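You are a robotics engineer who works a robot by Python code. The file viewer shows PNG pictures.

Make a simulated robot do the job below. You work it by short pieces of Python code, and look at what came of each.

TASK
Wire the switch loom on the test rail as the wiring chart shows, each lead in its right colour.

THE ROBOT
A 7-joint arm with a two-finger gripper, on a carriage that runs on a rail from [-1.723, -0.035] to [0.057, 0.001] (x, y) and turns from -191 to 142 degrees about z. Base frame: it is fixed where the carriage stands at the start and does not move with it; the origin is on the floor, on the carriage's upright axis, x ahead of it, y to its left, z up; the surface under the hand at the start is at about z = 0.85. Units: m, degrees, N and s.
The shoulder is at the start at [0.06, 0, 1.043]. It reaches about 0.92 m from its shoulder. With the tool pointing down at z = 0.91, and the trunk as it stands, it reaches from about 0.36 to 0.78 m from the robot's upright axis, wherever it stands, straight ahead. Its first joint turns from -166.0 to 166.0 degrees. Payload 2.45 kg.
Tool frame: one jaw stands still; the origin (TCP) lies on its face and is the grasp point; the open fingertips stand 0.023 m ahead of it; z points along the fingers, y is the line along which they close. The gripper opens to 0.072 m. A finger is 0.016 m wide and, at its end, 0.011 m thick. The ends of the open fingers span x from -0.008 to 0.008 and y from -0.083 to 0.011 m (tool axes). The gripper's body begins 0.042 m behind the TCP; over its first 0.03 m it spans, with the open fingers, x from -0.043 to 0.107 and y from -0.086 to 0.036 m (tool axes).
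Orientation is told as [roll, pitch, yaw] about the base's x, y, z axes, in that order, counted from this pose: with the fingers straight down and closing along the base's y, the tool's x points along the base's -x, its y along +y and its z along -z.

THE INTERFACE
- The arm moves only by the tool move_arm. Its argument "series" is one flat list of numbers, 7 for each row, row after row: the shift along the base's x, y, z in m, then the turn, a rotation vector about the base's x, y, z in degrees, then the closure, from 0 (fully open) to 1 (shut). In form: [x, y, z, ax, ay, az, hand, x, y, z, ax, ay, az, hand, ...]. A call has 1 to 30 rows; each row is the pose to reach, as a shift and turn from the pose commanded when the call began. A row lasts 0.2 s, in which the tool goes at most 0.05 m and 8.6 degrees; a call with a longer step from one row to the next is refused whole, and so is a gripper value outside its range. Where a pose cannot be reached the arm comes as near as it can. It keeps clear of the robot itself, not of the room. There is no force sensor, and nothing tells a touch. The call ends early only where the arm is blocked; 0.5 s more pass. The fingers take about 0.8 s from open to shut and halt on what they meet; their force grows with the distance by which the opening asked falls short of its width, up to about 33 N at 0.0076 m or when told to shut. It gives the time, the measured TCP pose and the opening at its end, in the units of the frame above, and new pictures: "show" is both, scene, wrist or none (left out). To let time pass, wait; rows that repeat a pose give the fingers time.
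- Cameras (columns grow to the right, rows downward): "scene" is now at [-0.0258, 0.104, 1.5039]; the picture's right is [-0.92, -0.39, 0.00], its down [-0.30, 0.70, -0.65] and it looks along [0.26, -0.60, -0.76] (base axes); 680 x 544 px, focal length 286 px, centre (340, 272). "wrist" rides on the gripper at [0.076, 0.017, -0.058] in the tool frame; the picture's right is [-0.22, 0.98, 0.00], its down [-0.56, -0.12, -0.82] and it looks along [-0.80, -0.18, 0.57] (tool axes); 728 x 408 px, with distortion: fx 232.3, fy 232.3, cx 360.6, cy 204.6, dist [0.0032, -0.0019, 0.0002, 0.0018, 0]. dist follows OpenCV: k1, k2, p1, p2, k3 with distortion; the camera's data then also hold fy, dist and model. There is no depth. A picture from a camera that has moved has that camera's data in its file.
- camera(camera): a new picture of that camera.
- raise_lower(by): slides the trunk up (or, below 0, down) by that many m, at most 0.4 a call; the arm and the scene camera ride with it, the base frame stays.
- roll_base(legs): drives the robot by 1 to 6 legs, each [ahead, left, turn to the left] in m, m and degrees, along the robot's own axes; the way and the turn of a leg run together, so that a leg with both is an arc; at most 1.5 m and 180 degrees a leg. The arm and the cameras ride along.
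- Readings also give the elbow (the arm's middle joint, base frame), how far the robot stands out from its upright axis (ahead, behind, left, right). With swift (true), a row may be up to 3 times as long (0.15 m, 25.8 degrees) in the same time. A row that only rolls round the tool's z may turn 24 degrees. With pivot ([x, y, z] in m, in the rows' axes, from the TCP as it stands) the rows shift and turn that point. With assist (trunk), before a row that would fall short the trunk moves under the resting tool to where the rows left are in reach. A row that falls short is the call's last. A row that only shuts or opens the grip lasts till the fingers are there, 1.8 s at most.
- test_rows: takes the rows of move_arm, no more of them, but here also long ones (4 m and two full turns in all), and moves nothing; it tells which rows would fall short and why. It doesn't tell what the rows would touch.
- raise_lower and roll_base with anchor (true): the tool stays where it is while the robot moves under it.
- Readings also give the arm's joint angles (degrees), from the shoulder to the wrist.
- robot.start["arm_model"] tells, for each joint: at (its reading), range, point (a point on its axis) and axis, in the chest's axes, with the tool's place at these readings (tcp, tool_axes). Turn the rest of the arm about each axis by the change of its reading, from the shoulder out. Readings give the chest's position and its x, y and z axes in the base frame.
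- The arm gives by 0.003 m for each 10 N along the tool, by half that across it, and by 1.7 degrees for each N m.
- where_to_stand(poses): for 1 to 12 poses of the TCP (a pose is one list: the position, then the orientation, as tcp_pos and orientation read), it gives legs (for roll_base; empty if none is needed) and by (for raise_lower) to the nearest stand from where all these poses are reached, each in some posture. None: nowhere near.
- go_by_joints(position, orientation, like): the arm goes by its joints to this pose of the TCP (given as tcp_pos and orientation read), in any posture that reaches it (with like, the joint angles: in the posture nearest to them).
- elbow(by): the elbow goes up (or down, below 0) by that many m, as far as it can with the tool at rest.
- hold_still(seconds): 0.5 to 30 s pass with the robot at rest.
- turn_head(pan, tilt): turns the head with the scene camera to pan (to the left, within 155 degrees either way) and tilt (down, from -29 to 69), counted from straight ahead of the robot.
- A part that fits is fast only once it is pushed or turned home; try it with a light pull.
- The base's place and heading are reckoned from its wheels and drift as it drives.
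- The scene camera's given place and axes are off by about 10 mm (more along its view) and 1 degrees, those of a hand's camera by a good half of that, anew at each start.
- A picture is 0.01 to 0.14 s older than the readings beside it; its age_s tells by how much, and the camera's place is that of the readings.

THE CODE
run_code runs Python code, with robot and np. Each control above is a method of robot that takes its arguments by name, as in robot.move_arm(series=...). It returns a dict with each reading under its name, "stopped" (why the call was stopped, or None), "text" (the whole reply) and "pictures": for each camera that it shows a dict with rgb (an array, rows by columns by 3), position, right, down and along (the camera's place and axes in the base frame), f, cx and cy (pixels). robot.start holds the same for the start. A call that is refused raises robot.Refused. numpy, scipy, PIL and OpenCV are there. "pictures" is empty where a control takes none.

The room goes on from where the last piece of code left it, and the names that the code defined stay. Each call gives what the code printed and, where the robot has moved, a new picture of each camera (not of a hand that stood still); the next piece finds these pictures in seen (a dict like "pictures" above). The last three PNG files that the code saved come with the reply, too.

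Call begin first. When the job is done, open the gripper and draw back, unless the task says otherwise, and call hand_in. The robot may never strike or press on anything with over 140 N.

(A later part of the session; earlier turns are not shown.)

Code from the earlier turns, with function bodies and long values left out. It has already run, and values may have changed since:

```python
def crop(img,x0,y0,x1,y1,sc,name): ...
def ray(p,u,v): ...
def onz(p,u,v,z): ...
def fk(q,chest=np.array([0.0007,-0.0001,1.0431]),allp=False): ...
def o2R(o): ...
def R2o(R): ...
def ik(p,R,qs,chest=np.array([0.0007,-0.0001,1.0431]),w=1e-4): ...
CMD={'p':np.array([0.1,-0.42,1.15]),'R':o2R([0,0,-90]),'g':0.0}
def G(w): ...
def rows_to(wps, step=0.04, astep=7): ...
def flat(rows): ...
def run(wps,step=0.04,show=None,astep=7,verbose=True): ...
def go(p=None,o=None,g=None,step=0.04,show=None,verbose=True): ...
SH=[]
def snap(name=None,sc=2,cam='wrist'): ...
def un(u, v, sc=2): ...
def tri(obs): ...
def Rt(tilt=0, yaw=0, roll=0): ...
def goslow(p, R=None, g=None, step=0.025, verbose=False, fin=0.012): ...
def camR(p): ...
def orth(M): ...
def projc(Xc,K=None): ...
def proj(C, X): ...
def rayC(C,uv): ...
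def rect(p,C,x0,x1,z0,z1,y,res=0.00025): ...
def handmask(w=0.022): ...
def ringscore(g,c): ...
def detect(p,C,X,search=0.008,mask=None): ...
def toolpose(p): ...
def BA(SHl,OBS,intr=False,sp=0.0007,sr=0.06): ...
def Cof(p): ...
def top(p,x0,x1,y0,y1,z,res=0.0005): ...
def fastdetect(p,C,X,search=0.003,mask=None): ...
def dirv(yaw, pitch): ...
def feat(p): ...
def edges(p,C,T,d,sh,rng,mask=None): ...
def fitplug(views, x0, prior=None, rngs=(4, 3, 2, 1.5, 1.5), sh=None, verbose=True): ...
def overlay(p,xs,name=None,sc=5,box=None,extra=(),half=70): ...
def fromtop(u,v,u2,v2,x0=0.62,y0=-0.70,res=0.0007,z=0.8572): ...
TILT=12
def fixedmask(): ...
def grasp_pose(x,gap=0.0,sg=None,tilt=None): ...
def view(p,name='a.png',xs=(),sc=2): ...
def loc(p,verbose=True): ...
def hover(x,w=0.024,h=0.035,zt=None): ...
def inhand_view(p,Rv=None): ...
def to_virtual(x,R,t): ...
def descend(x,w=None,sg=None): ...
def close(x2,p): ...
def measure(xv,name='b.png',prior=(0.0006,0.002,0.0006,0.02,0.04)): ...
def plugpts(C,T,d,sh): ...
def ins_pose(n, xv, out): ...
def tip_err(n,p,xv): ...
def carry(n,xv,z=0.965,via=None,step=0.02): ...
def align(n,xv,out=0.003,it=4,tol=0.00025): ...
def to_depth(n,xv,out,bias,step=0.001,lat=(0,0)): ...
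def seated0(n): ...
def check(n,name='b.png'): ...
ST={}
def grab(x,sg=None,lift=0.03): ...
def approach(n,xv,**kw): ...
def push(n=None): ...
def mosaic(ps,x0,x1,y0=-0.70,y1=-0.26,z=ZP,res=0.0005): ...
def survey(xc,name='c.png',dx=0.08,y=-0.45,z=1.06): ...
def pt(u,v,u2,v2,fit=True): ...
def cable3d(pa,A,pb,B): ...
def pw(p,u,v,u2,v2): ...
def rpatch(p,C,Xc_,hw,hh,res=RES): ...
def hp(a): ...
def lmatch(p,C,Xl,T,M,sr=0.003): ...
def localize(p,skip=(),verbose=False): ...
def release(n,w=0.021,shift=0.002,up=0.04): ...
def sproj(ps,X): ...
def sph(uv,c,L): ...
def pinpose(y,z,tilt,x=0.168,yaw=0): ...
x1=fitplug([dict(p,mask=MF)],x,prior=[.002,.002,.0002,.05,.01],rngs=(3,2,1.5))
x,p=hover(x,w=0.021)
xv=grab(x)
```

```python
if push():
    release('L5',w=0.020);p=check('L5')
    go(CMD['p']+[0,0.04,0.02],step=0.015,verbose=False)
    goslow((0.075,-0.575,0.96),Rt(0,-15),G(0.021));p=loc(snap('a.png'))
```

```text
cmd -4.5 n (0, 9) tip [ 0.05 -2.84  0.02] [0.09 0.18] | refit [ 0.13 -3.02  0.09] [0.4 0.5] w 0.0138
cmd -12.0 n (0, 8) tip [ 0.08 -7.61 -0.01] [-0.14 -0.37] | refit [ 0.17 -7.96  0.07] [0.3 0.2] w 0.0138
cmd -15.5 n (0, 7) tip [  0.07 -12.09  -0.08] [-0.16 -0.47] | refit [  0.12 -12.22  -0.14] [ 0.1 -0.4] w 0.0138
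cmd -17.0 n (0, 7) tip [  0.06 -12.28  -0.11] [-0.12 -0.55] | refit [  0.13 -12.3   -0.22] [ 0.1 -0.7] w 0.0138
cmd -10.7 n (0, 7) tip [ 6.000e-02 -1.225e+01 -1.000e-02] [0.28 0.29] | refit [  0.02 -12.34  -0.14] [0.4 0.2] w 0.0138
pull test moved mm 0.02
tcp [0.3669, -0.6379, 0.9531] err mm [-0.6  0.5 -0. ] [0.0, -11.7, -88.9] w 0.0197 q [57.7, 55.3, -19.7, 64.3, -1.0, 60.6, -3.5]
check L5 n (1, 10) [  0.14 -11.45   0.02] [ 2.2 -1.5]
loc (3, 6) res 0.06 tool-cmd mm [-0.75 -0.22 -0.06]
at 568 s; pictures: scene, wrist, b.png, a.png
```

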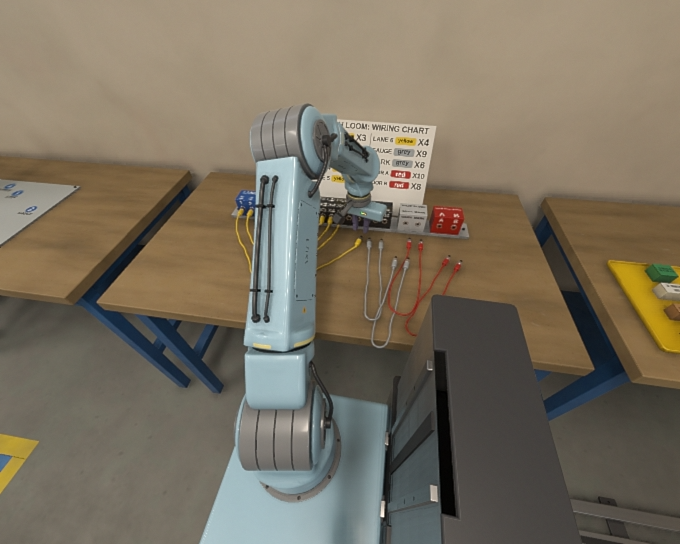

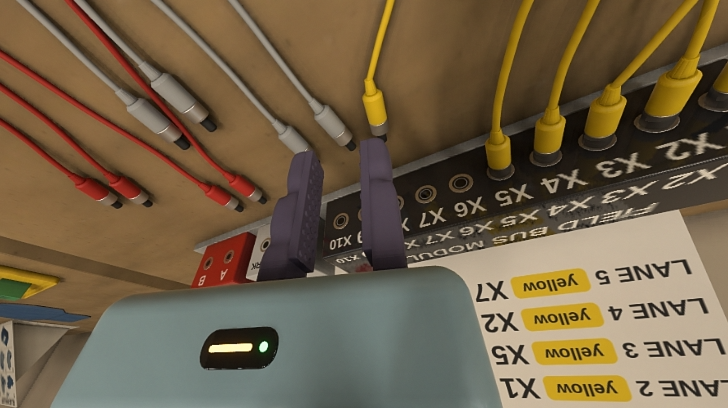

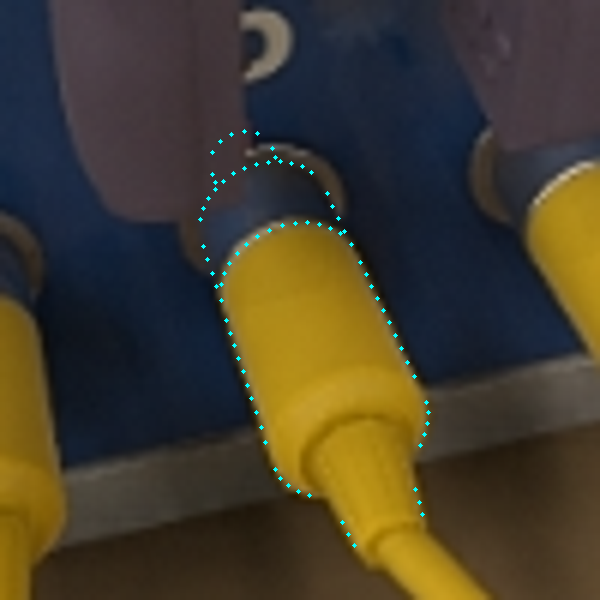

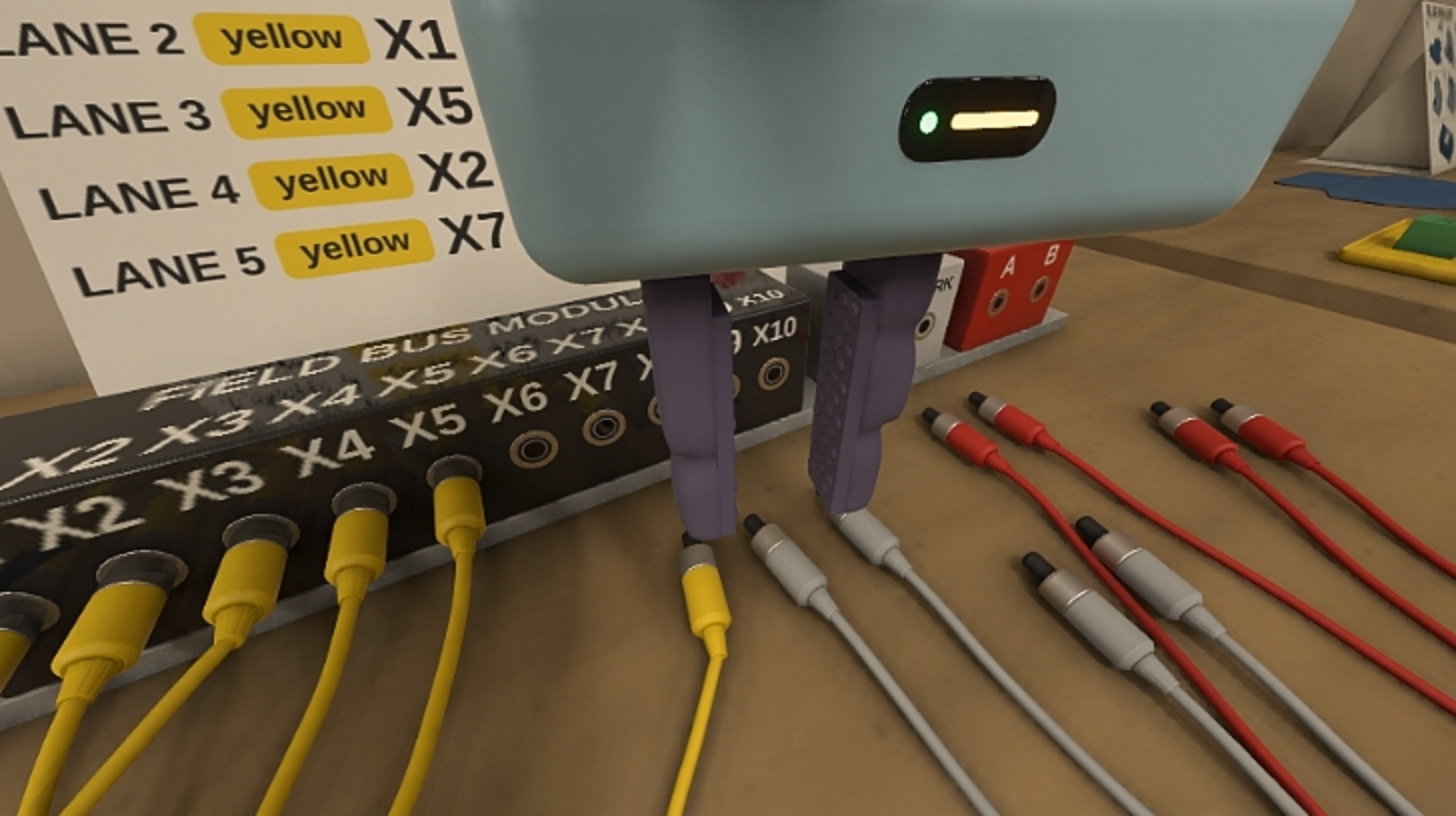

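```python
x=pw(p,692,543,711,628)
x,p=hover(x,w=0.021)
xv=grab(x,lift=0.015)
if xv is not None:
    run([(CMD['p']+[0.0,0.02,0.02],Rt(TILT,0),1.0,0.01)])
    if approach('X7',xv,z=0.922) is not None and push():
        release('X7');p=check('X7');survey(-0.04,dx=0.12)
```

```text
plug tip [ 0.0655 -0.6352  0.8564] yaw,pitch [-13.1   0.2] n 53 med px 0.1
loc (4, 4) res 0.07 tool-cmd mm [-2.36  0.89  0.57]
plug tip [ 0.0654 -0.6352  0.8565] yaw,pitch [-13.2  -0.2] n 67 med px 0.1
tcp [0.0825, -0.6001, 0.8738] err mm [-1.2  0.5 -0.9] [0.0, -12.0, -103.3] w 0.0212 q [80.6, 50.2, -17.5, 92.2, 14.2, 33.3, -14.8]
loc (1, 2) res 0.08 tool-cmd mm [-1.42  0.71  0.09]
plug tip [ 0.0652 -0.6348  0.8567] yaw,pitch [-11.   -0.2] n 50 med px 0.11
in tool [ -8.62 -37.89 -18.07]
tcp [0.0816, -0.5995, 0.8749] err mm [-1.3  0.9  0.2] [-0.1, -11.9, -103.3] w 0.0137 q [80.8, 50.2, -17.5, 92.2, 14.1, 33.4, -14.9]
plug tip [-0.0063 -0.0386 -0.0183] yaw,pitch [ 0.  -0.5] n 36 med px 0.11
tcp [0.0797, -0.5787, 0.9103] err mm [-3.2  1.7  0.6] [-0.2, -12.1, -90.0] w 0.0137 q [84.8, 43.9, -12.2, 96.9, 10.0, 33.5, -26.9]
tcp [0.0903, -0.6349, 0.9117] err mm [-0.5 -1.6 -0.6] [0.0, -12.6, -88.8] w 0.0137 q [84.1, 49.5, -13.1, 83.8, 7.1, 41.8, -27.0]
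plug tip [-0.0063 -0.0388 -0.0182] yaw,pitch [-0.1 -0.2] n 36 med px 0.1
cmd 4.0 n (4, 7) tip [-1.    4.07 -0.17] [-0.09 -0.02] | refit [-1.08  3.78 -0.28] [-0.1  0.2] w 0.0137
cmd 2.5 n (3, 7) tip [ 0.28  2.56 -0.54] [-0.11 -0.05] | refit [ 0.23  2.2  -0.57] [-0.   0.4] w 0.0137
bias [-1.38 -0.29 -0.12]
cmd -4.5 n (4, 6) tip [-0.05 -2.76 -0.01] [-0.16 -0.17] | refit [-0.   -3.15  0.13] [0.1 0.6] w 0.0137
cmd -12.0 n (4, 6) tip [-0.04 -7.37 -0.03] [-0.21 -0.54] | refit [-0.02 -8.08  0.23] [0.1 0.8] w 0.0137
cmd -15.5 n (4, 6) tip [ -0.05 -11.6   -0.06] [-0.16 -0.47] | refit [ -0.03 -11.98  -0.2 ] [ 0.  -0.2] w 0.0137
cmd -17.0 n (4, 6) tip [ -0.05 -11.83  -0.07] [-0.29 -0.55] | refit [-1.000e-02 -1.205e+01 -2.300e-01] [-0.2 -0.5] w 0.0137
cmd -10.2 n (4, 6) tip [ -0.03 -11.85   0.  ] [-0.04  0.17] | refit [-1.000e-02 -1.206e+01 -1.800e-01] [0.  0.1] w 0.0137
pull test moved mm -0.02
tcp [0.0932, -0.6412, 0.9526] err mm [-1.2 -0.1  0.1] [-0.1, -12.5, -89.0] w 0.0206 q [83.2, 47.3, -14.5, 80.5, 4.3, 48.6, -27.4]
check X7 n (5, 8) [ 1.000e-02 -1.148e+01  2.000e-02] [ 0.9 -0.7]
at 595 s; pictures: scene, wrist, a.png, b.png, c.png
```

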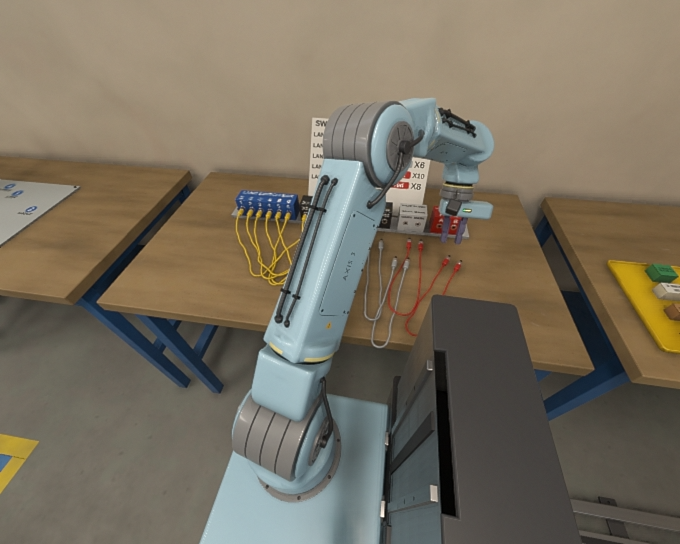

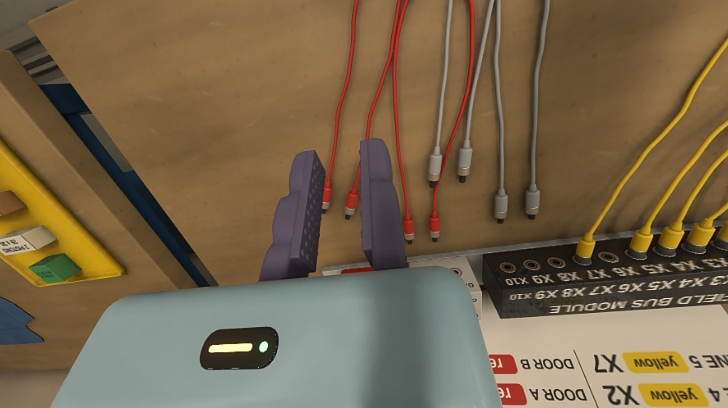

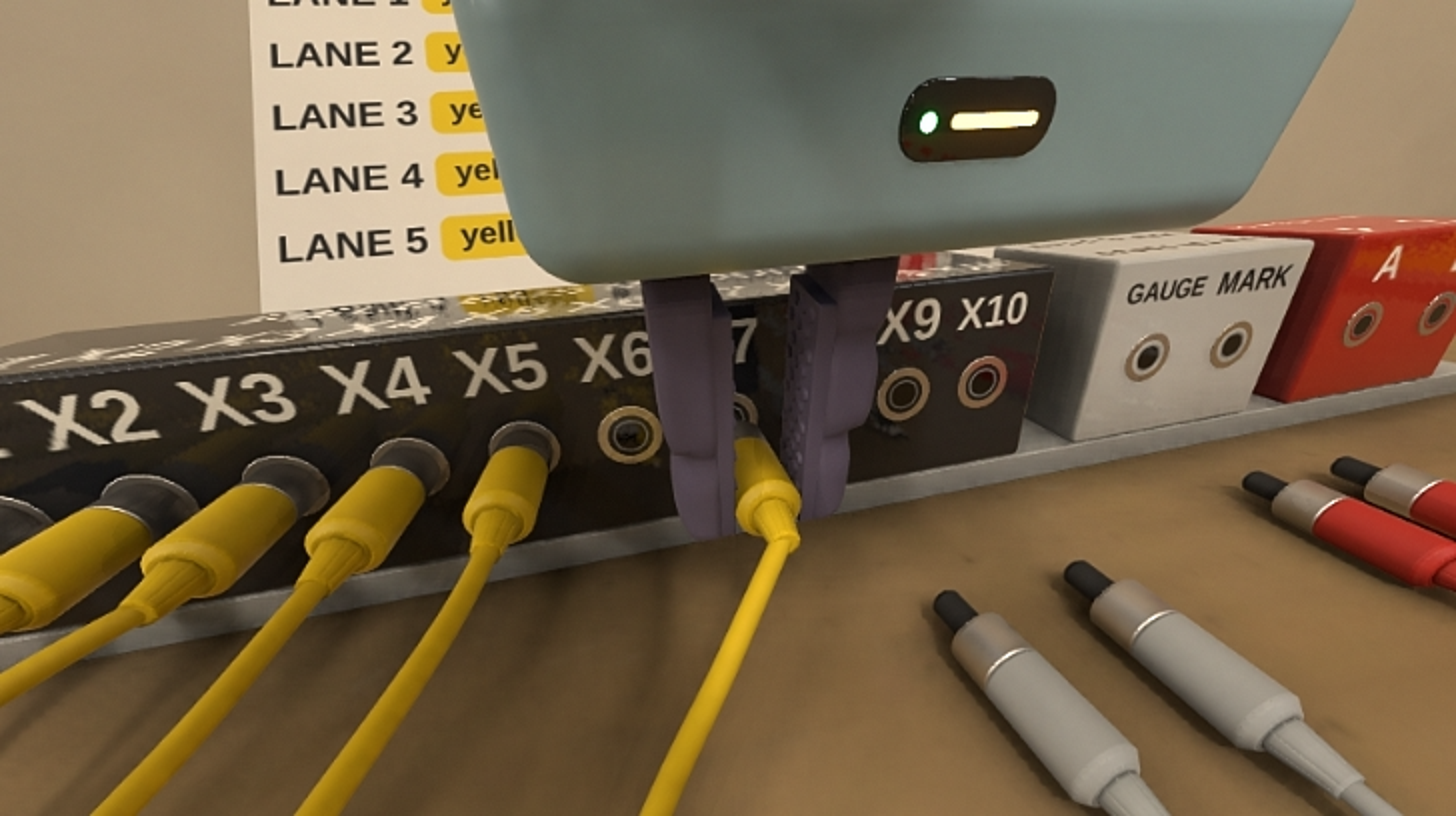

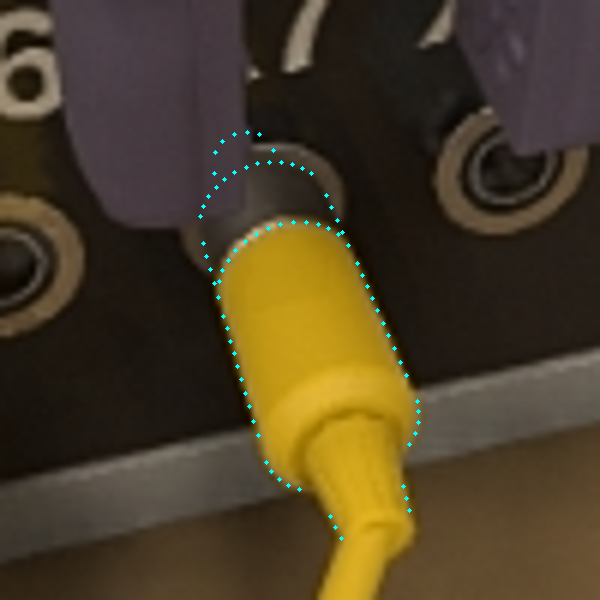

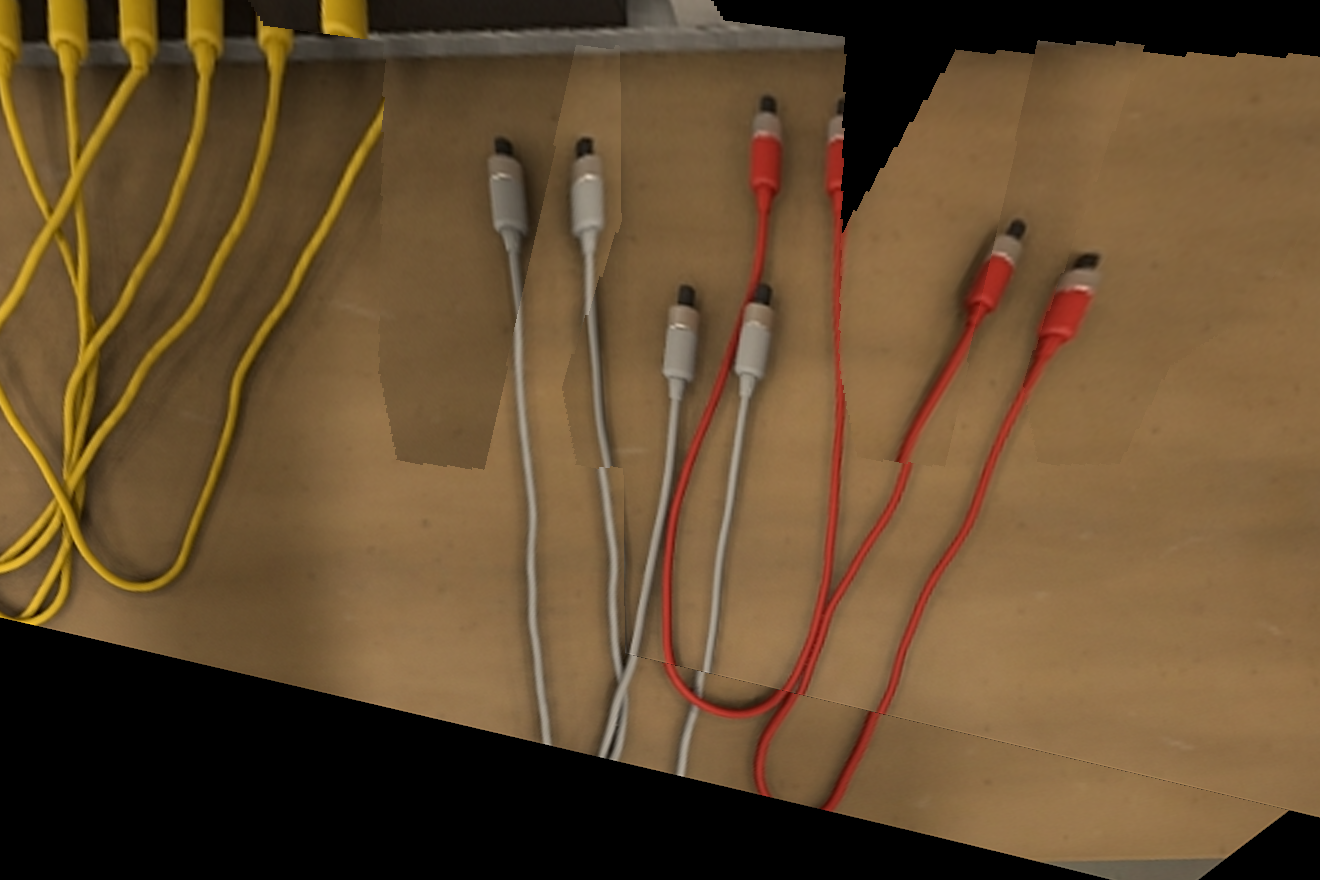

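```python
x=pt(687,286,679,385)
x,p=hover(x,w=0.020)
```

```text
plug tip [-0.0535 -0.5563  0.8564] yaw,pitch [-6.4  0.1] n 77 med px 0.26
loc (5, 5) res 0.03 tool-cmd mm [-2.  -0.2 -0.3]
plug tip [-0.0539 -0.5568  0.8565] yaw,pitch [-6.  -0.3] n 68 med px 0.12
at 599 s; pictures: scene, wrist, a.png, b.png
```

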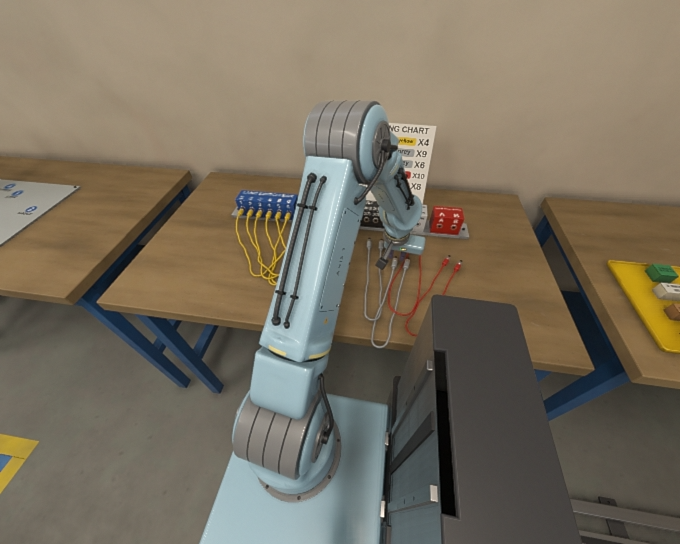

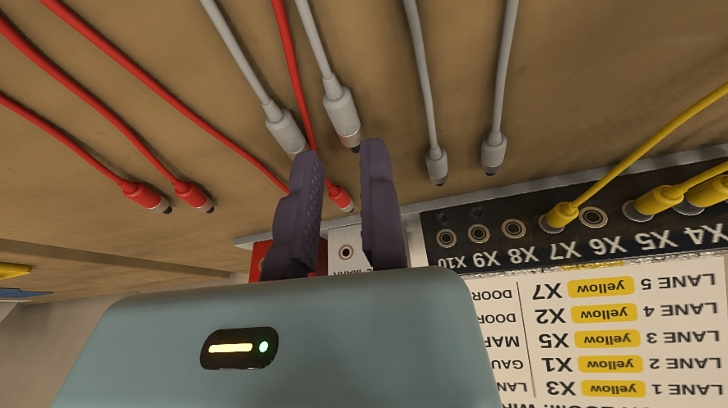

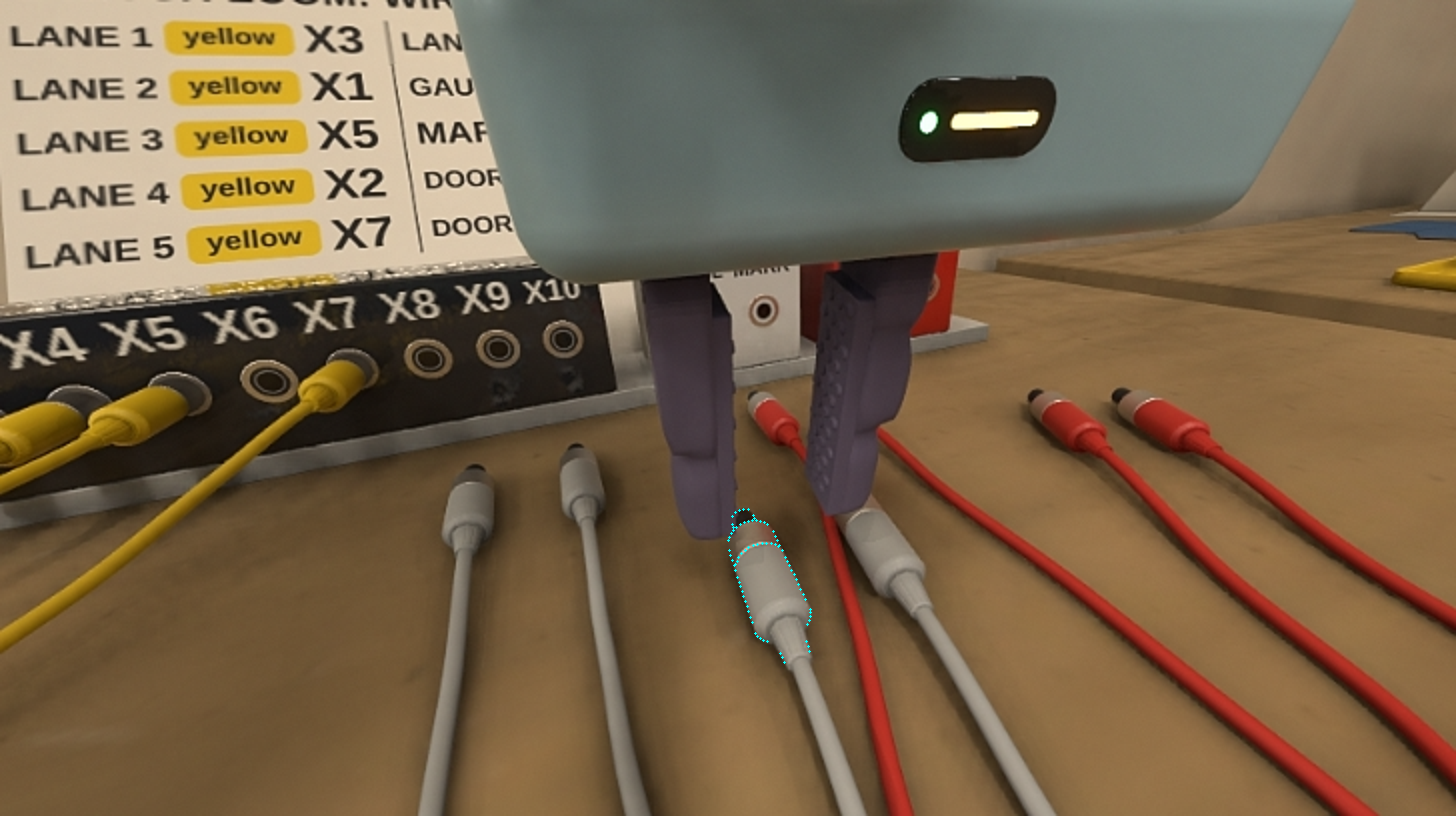

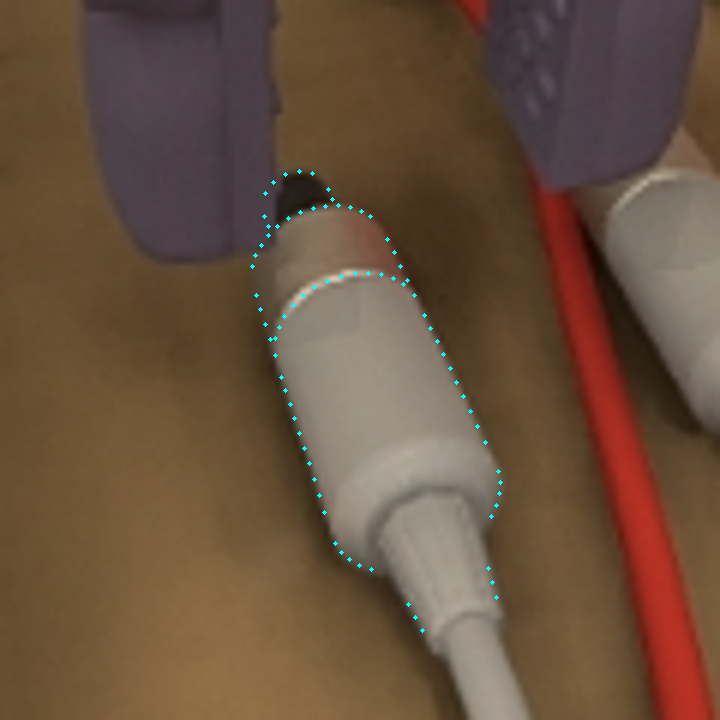

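```python
E_=np.array([q['tl']-q['cmd']['p'] for q in SH[-60:] if 'tl' in q and q['w']>0.017]);print(len(E_),(E_.mean(0)*1e3).round(2),(E_.std(0)*1e3).round(2))
CMD['p']=CMD['p']+np.array([E_.mean(0)[0],0,0])
xv=grab(x,lift=0.02)
if xv is not None:
    approach('X6',xv,z=0.95,via=[(0.07,-0.52,0.95)],step=0.015)
```

```text
25 [-1.07  0.32  0.38] [0.79 0.51 0.54]
tcp [-0.0396, -0.5202, 0.8762] err mm [0.4 0.1 1.5] [-0.3, -12.1, -96.2] w 0.0206 q [99.2, 43.5, -10.5, 106.0, 20.0, 24.3, -39.9]
loc (3, 4) res 0.05 tool-cmd mm [-0.33  0.46  3.54]
plug tip [-0.0534 -0.5559  0.8567] yaw,pitch [-6.  -0.4] n 51 med px 0.1
in tool [ -9.06 -37.2  -21.65]
tcp [-0.0436, -0.5201, 0.878] err mm [-2.4  0.   3.3] [-0.7, -12.0, -96.0] w 0.0137 q [98.9, 43.6, -11.0, 105.8, 19.7, 24.3, -39.6]
plug tip [-0.0064 -0.0375 -0.0214] yaw,pitch [-0.1  0.2] n 39 med px 0.1
tcp [0.1209, -0.6322, 0.915] err mm [-0.   1.9 -0.8] [0.2, -11.9, -88.8] w 0.0137 q [79.4, 49.8, -16.5, 83.4, 9.8, 43.8, -27.2]
plug tip [-0.0063 -0.0376 -0.0212] yaw,pitch [0.1 0.9] n 33 med px 0.1
cmd 4.0 n (4, 7) tip [0.72 2.75 0.14] [0.18 0.25] | refit [ 0.67  2.68 -0.06] [0.2 0.1] w 0.0137
cmd 2.5 n (4, 7) tip [0.86 1.7  0.22] [0.18 0.28] | refit [0.84 1.62 0.21] [0.2 0.4] w 0.0137
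bias [-0.88  0.15 -0.76]
at 611 s; pictures: scene, wrist, b.png, a.png
```

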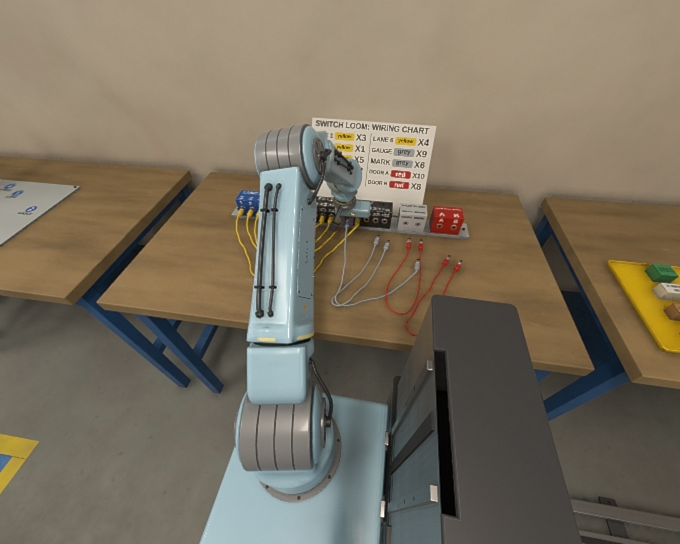

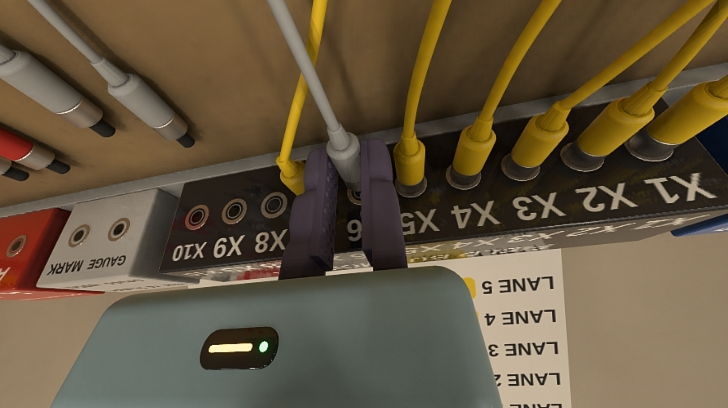

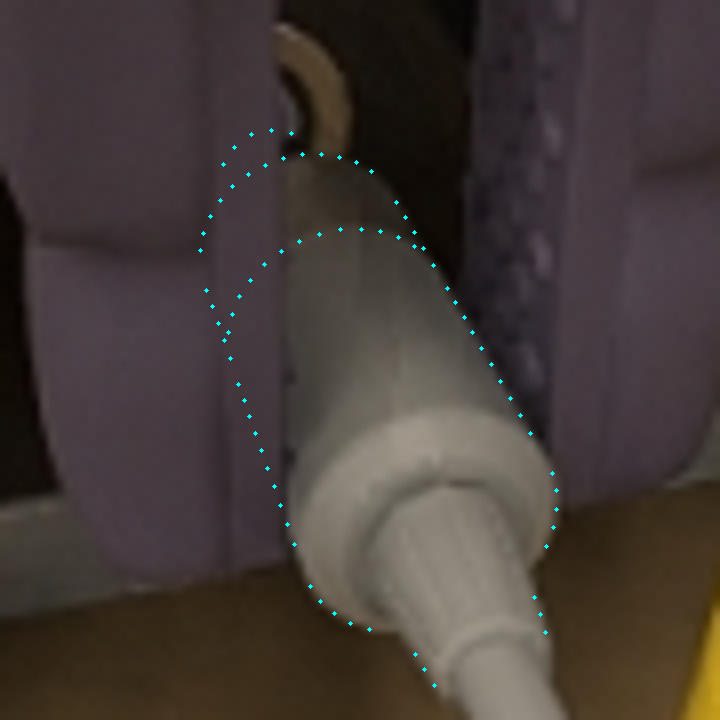

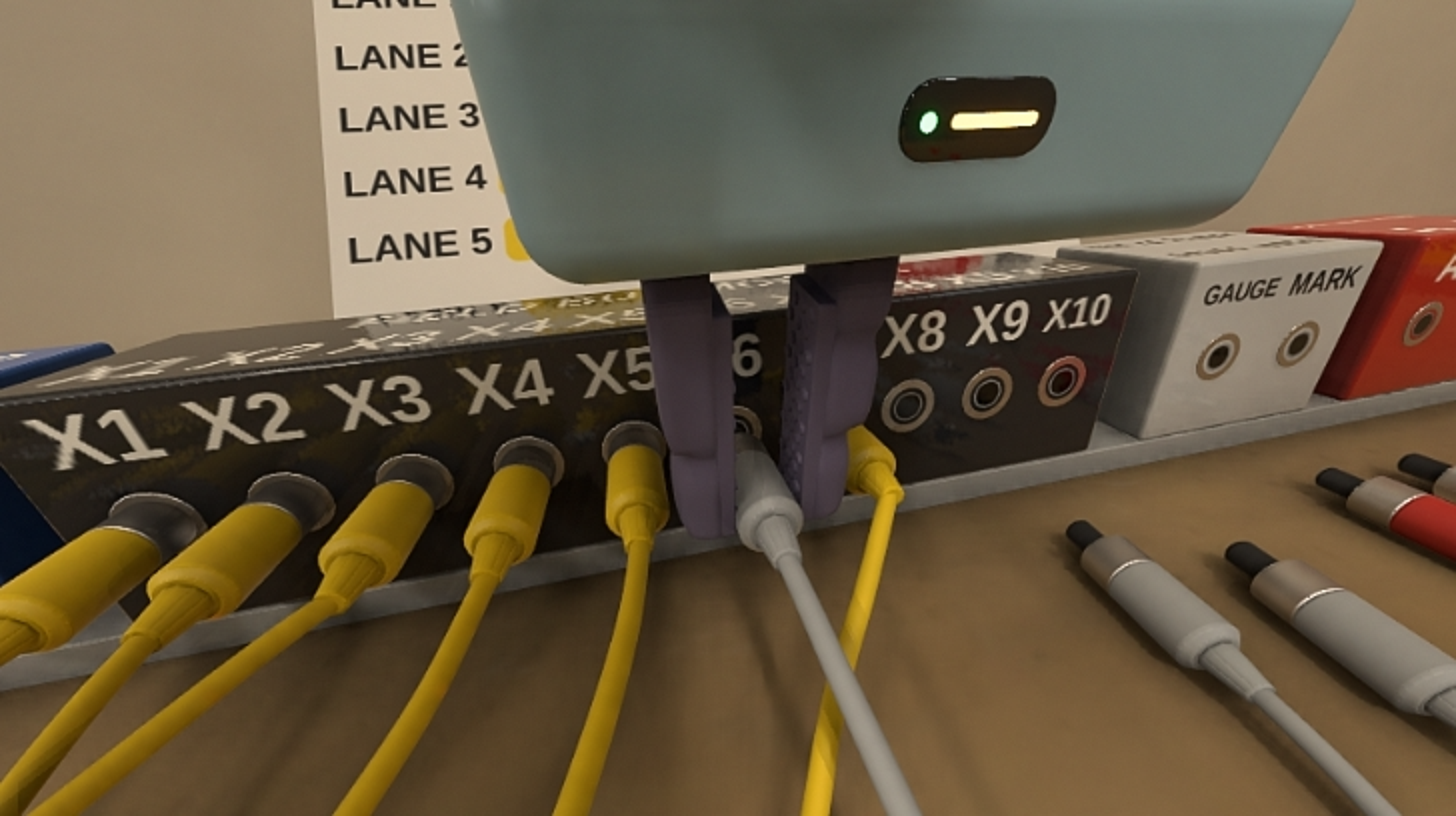

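```python
print(ST['n'], np.round(ST['bias'],5), np.round(ST['xv'],4))
ok=push(); print(ok)
```

```text
X6 [-0.00088  0.00015 -0.00076] [-0.0063 -0.0376 -0.0212  0.0005  0.0157]
cmd -4.5 n (5, 7) tip [ 0.24 -3.58  0.97] [-0.1  -0.02] | refit [ 0.67 -3.91  1.79] [0.6 1.3] w 0.0137
NOT IN
cmd 3.0 n (4, 7) tip [-0.54  2.97  0.17] [0.05 0.22] | refit [-0.62  2.85 -0.44] [-0.  -0.8] w 0.0137
False
at 615 s; pictures: scene, wrist, b.png
```

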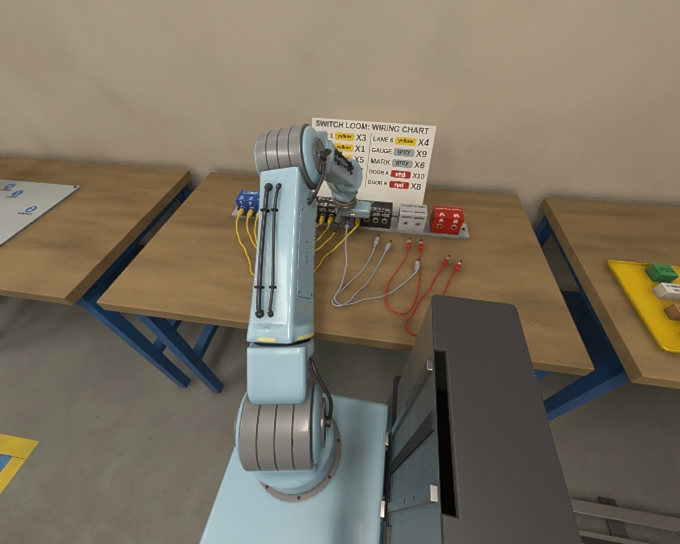

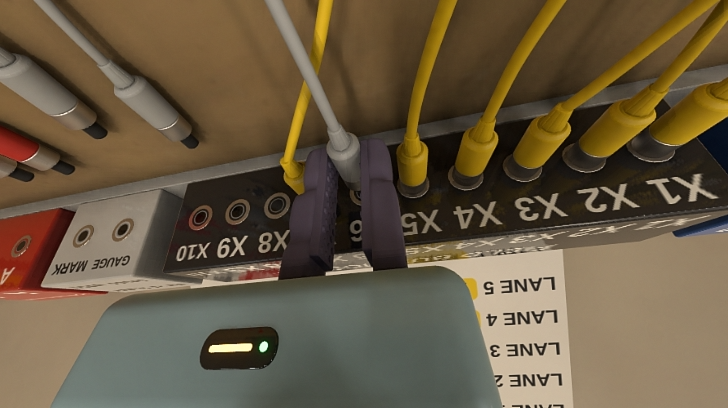

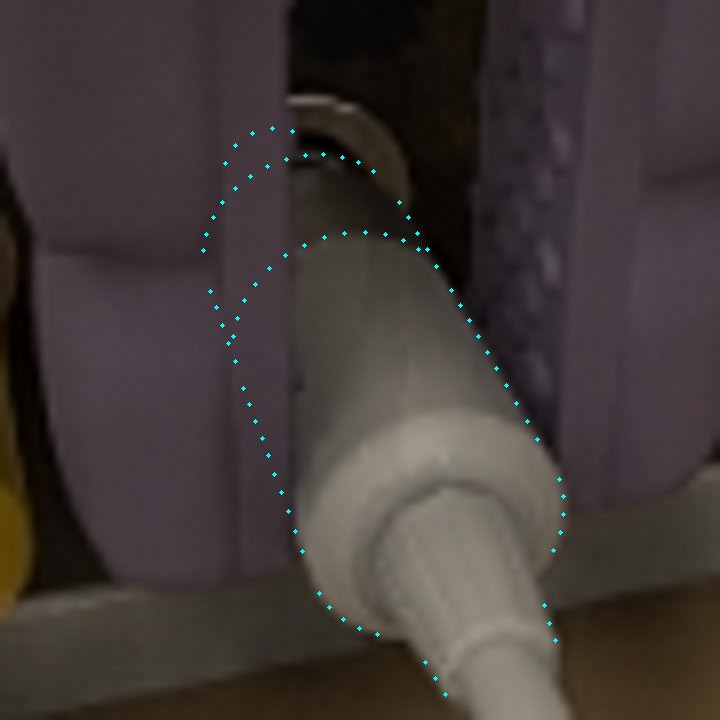

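```python
import dis
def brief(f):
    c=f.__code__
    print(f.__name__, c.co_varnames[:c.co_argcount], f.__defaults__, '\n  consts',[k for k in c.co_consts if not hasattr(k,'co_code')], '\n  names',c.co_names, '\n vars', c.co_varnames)
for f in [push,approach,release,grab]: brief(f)
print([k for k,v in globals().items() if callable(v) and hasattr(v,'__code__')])
print(list(ST.keys()))
```

```text
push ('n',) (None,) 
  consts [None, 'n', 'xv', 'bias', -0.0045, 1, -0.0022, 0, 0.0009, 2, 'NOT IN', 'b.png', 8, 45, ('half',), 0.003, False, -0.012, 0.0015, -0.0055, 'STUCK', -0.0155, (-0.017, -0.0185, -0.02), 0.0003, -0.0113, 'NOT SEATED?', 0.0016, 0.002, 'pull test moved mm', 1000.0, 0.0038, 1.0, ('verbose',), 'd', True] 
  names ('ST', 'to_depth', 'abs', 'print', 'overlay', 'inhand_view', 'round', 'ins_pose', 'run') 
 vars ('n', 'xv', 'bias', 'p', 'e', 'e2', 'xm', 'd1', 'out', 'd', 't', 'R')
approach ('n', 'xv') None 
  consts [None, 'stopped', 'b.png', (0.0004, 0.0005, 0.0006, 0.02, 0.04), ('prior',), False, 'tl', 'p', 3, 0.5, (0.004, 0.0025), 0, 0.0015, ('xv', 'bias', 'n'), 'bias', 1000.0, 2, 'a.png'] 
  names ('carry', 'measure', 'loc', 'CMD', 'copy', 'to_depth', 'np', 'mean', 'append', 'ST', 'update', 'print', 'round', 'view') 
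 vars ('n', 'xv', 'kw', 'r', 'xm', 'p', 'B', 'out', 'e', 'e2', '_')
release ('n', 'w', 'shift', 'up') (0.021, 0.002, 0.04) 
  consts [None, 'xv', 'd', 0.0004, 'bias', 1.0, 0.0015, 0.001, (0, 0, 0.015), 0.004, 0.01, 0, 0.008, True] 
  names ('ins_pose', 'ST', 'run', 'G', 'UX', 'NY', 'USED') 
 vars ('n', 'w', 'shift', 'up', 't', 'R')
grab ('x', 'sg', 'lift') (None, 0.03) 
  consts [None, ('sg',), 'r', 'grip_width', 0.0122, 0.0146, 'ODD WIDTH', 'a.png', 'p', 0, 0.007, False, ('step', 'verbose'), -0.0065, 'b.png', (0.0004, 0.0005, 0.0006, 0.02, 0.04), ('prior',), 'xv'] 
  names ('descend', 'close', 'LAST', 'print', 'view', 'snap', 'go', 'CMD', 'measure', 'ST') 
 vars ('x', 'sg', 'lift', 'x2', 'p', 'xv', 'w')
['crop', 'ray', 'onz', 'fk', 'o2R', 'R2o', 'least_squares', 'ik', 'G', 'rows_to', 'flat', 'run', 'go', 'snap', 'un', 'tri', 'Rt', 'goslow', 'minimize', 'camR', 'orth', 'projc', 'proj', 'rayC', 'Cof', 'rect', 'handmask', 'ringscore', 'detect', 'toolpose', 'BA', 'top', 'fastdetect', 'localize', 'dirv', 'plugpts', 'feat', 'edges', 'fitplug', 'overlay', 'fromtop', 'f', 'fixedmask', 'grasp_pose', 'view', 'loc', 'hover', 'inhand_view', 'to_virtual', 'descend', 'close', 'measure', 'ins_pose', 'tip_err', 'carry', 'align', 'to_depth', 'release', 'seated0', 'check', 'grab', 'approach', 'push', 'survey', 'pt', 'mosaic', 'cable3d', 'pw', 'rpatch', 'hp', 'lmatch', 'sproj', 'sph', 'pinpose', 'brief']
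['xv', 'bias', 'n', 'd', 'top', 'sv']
at 615 s; pictures: none, as the robot has not moved
```

```python
xv=ST['xv']; bias=ST['bias']
for d in (0.002,0.001):
    out=to_depth('X6',xv,d,bias)
print([type(o) for o in out])
```

```text
cmd 2.0 n (4, 7) tip [-0.28  2.84  0.15] [0.07 0.27] | refit [-0.36  2.64 -0.45] [ 0.  -0.6] w 0.0137
cmd 1.0 n (4, 7) tip [0.66 0.97 0.16] [0.06 0.28] | refit [ 0.64  1.03 -0.51] [-0.  -1.1] w 0.0137
[<class 'dict'>, <class 'numpy.ndarray'>, <class 'numpy.ndarray'>, <class 'numpy.ndarray'>]
at 616 s; pictures: scene, wrist
```

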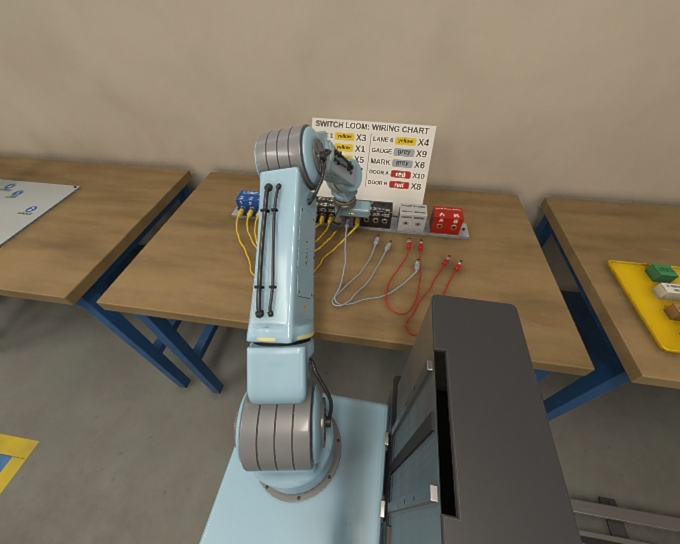

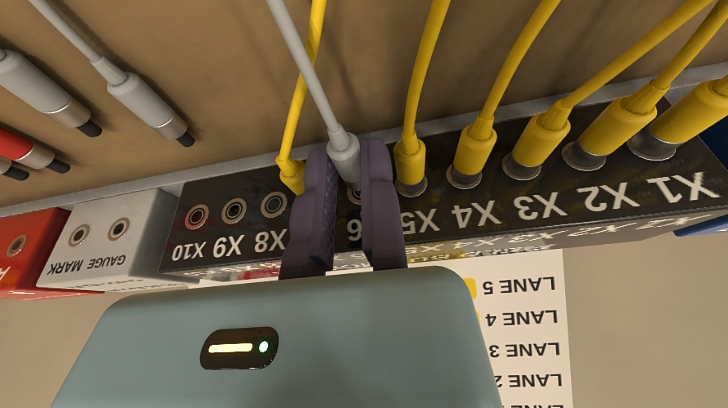

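```python
for d in (-0.002,-0.0045):
    p,e,e2,xm=to_depth('X6',xv,d,bias)
    if e[1]-d>0.002: break
overlay(inhand_view(p),xm,'b.png',8,half=45)
```

```text
cmd -2.0 n (5, 7) tip [ 0.22 -2.35  0.96] [-0.1   0.07] | refit [ 0.4  -2.59  1.18] [0.3 0.6] w 0.0137
cmd -4.5 n (5, 7) tip [ 0.24 -3.51  1.02] [-0.19 -0.18] | refit [ 0.6  -3.82  1.74] [0.5 1. ] w 0.0137
Traceback (most recent call last):
  File "code85", line 4, in <module>
    overlay(inhand_view(p),xm,'b.png',8,half=45)
    ~~~~~~~^^^^^^^^^^^^^^^^^^^^^^^^^^^^^^^^^^^^^
  File "code17", line 89, in overlay
    P_,_,kd,vis=plugpts(C,x[:3],dirv(*x[3:]),SHP);pts.append(proj(C,P_[vis]))
                          ~^^^^
IndexError: invalid index to scalar variable.
at 618 s; pictures: scene, wrist
```

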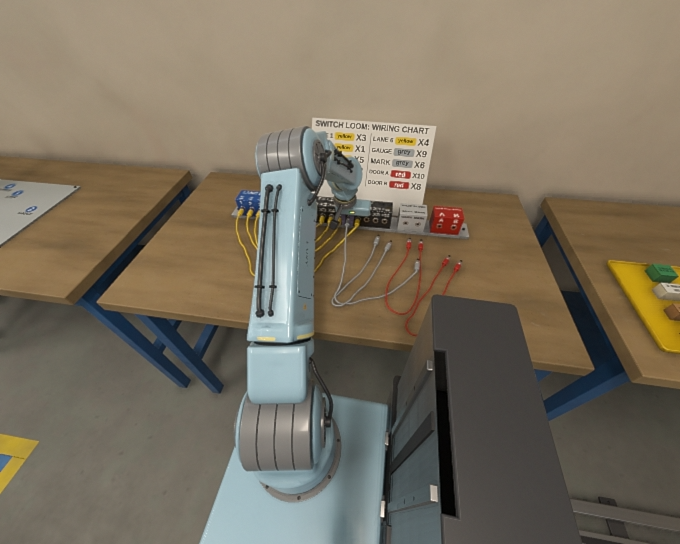

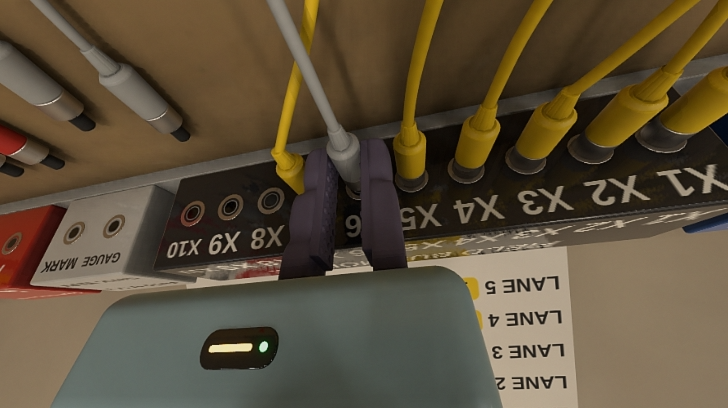

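```python
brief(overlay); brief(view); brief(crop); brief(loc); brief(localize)
overlay(inhand_view(p),[xm],'b.png',8,half=45)
from PIL import Image
im=p['rgb'][::-1,::-1]
Image.fromarray(im[170:290,300:460]).resize((1280,960),Image.BICUBIC).point(lambda v:min(255,int(255*(v/255)**0.6))).save('a.png')
```

```text
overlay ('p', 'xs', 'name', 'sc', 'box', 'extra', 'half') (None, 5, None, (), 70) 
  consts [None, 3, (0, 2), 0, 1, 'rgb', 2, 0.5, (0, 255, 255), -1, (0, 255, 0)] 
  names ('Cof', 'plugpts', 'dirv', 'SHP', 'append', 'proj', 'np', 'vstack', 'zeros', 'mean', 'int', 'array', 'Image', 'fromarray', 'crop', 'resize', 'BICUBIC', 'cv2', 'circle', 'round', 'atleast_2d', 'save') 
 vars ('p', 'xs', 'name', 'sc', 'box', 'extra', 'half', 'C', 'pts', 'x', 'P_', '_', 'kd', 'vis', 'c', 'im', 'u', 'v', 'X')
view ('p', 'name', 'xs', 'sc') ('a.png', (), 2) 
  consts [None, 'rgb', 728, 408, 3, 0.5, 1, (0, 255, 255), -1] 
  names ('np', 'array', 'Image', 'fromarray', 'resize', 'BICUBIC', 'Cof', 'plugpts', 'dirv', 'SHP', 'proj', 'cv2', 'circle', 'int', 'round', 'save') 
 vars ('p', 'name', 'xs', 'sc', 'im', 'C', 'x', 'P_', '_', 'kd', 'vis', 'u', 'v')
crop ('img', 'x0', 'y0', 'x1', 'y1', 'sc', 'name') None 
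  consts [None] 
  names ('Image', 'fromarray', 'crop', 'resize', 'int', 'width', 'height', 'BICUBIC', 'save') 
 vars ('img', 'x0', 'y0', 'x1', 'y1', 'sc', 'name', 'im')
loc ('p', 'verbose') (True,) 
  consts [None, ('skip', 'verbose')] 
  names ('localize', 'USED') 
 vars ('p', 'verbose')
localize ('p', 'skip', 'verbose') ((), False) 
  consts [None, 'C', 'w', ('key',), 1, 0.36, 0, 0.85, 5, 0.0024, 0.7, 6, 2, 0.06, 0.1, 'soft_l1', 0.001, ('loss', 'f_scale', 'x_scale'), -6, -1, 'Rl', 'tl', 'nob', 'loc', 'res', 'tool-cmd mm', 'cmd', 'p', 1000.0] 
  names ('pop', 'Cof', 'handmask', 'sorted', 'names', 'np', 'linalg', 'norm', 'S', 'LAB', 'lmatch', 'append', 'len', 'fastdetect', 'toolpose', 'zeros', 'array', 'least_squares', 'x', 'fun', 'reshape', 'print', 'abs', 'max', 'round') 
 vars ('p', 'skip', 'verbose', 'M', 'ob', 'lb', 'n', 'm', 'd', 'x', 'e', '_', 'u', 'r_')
at 618 s; pictures: b.png, a.png
```

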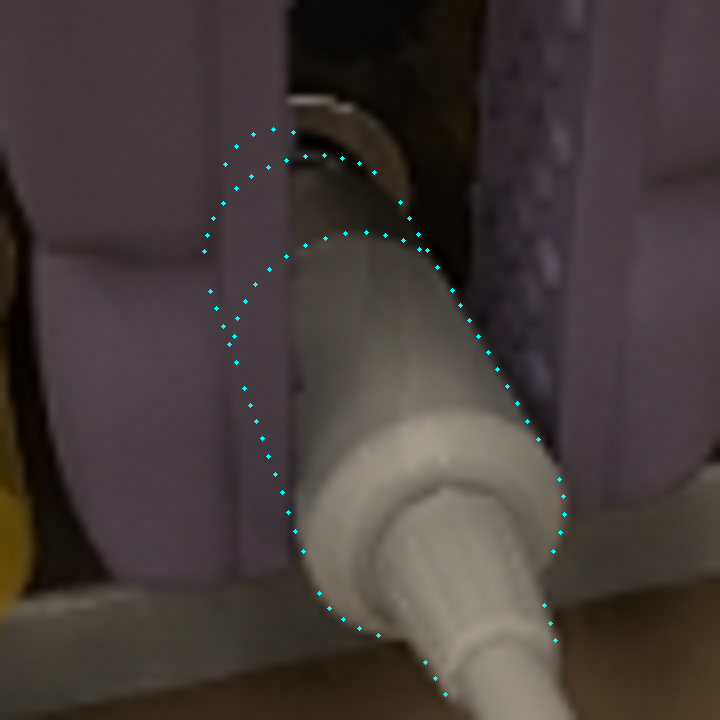

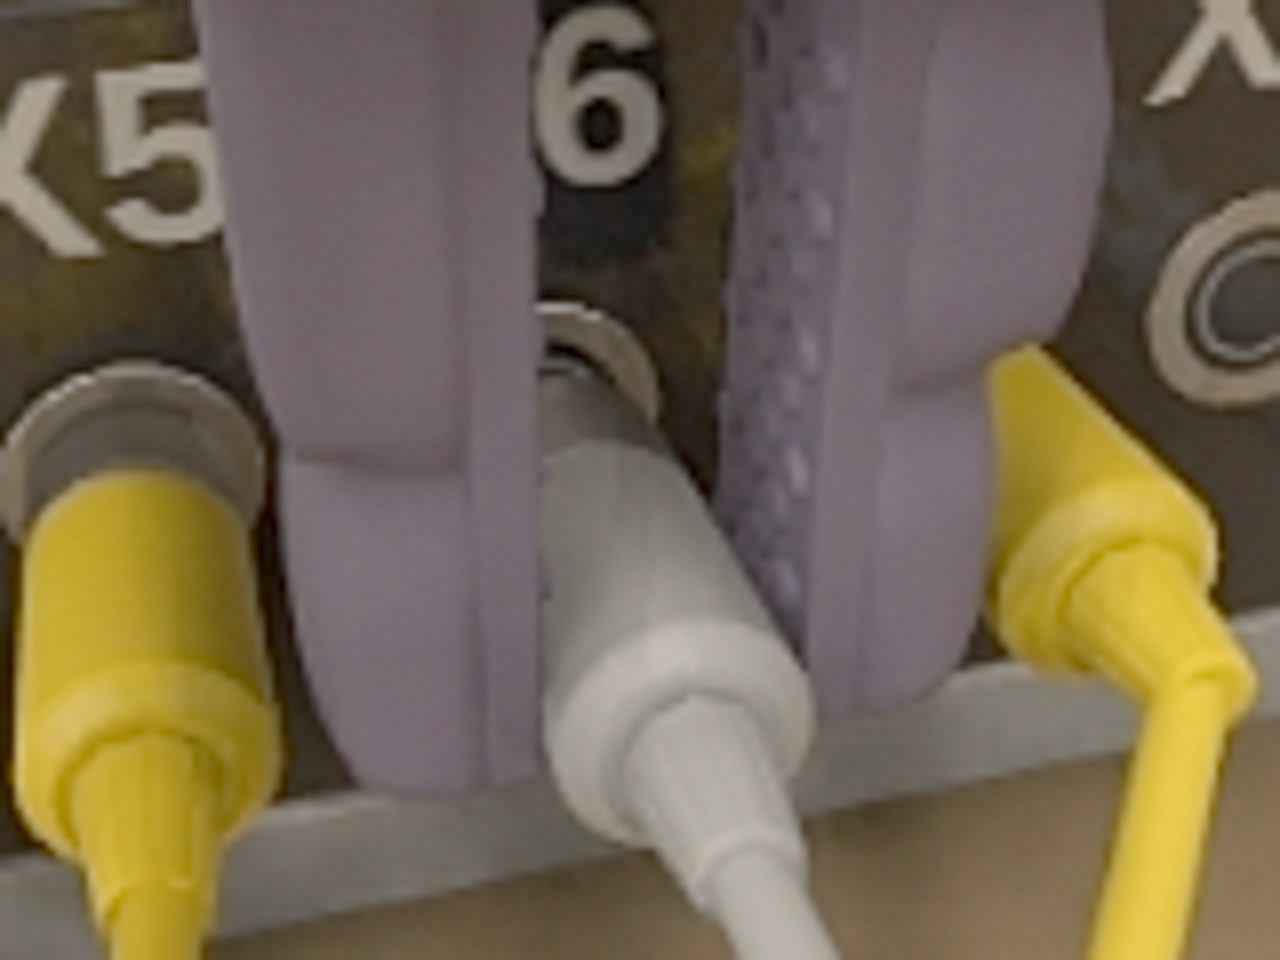

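```python
b2=bias.copy()
p,e,e2,xm=to_depth('X6',xv,-0.007,bias,lat=(0,0.0006))
```

```text
cmd -7.0 n (5, 7) tip [ 0.2  -5.82  0.95] [-0.12 -0.2 ] | refit [ 0.86 -6.11  2.14] [0.9 1.6] w 0.0137
at 619 s; pictures: scene, wrist
```

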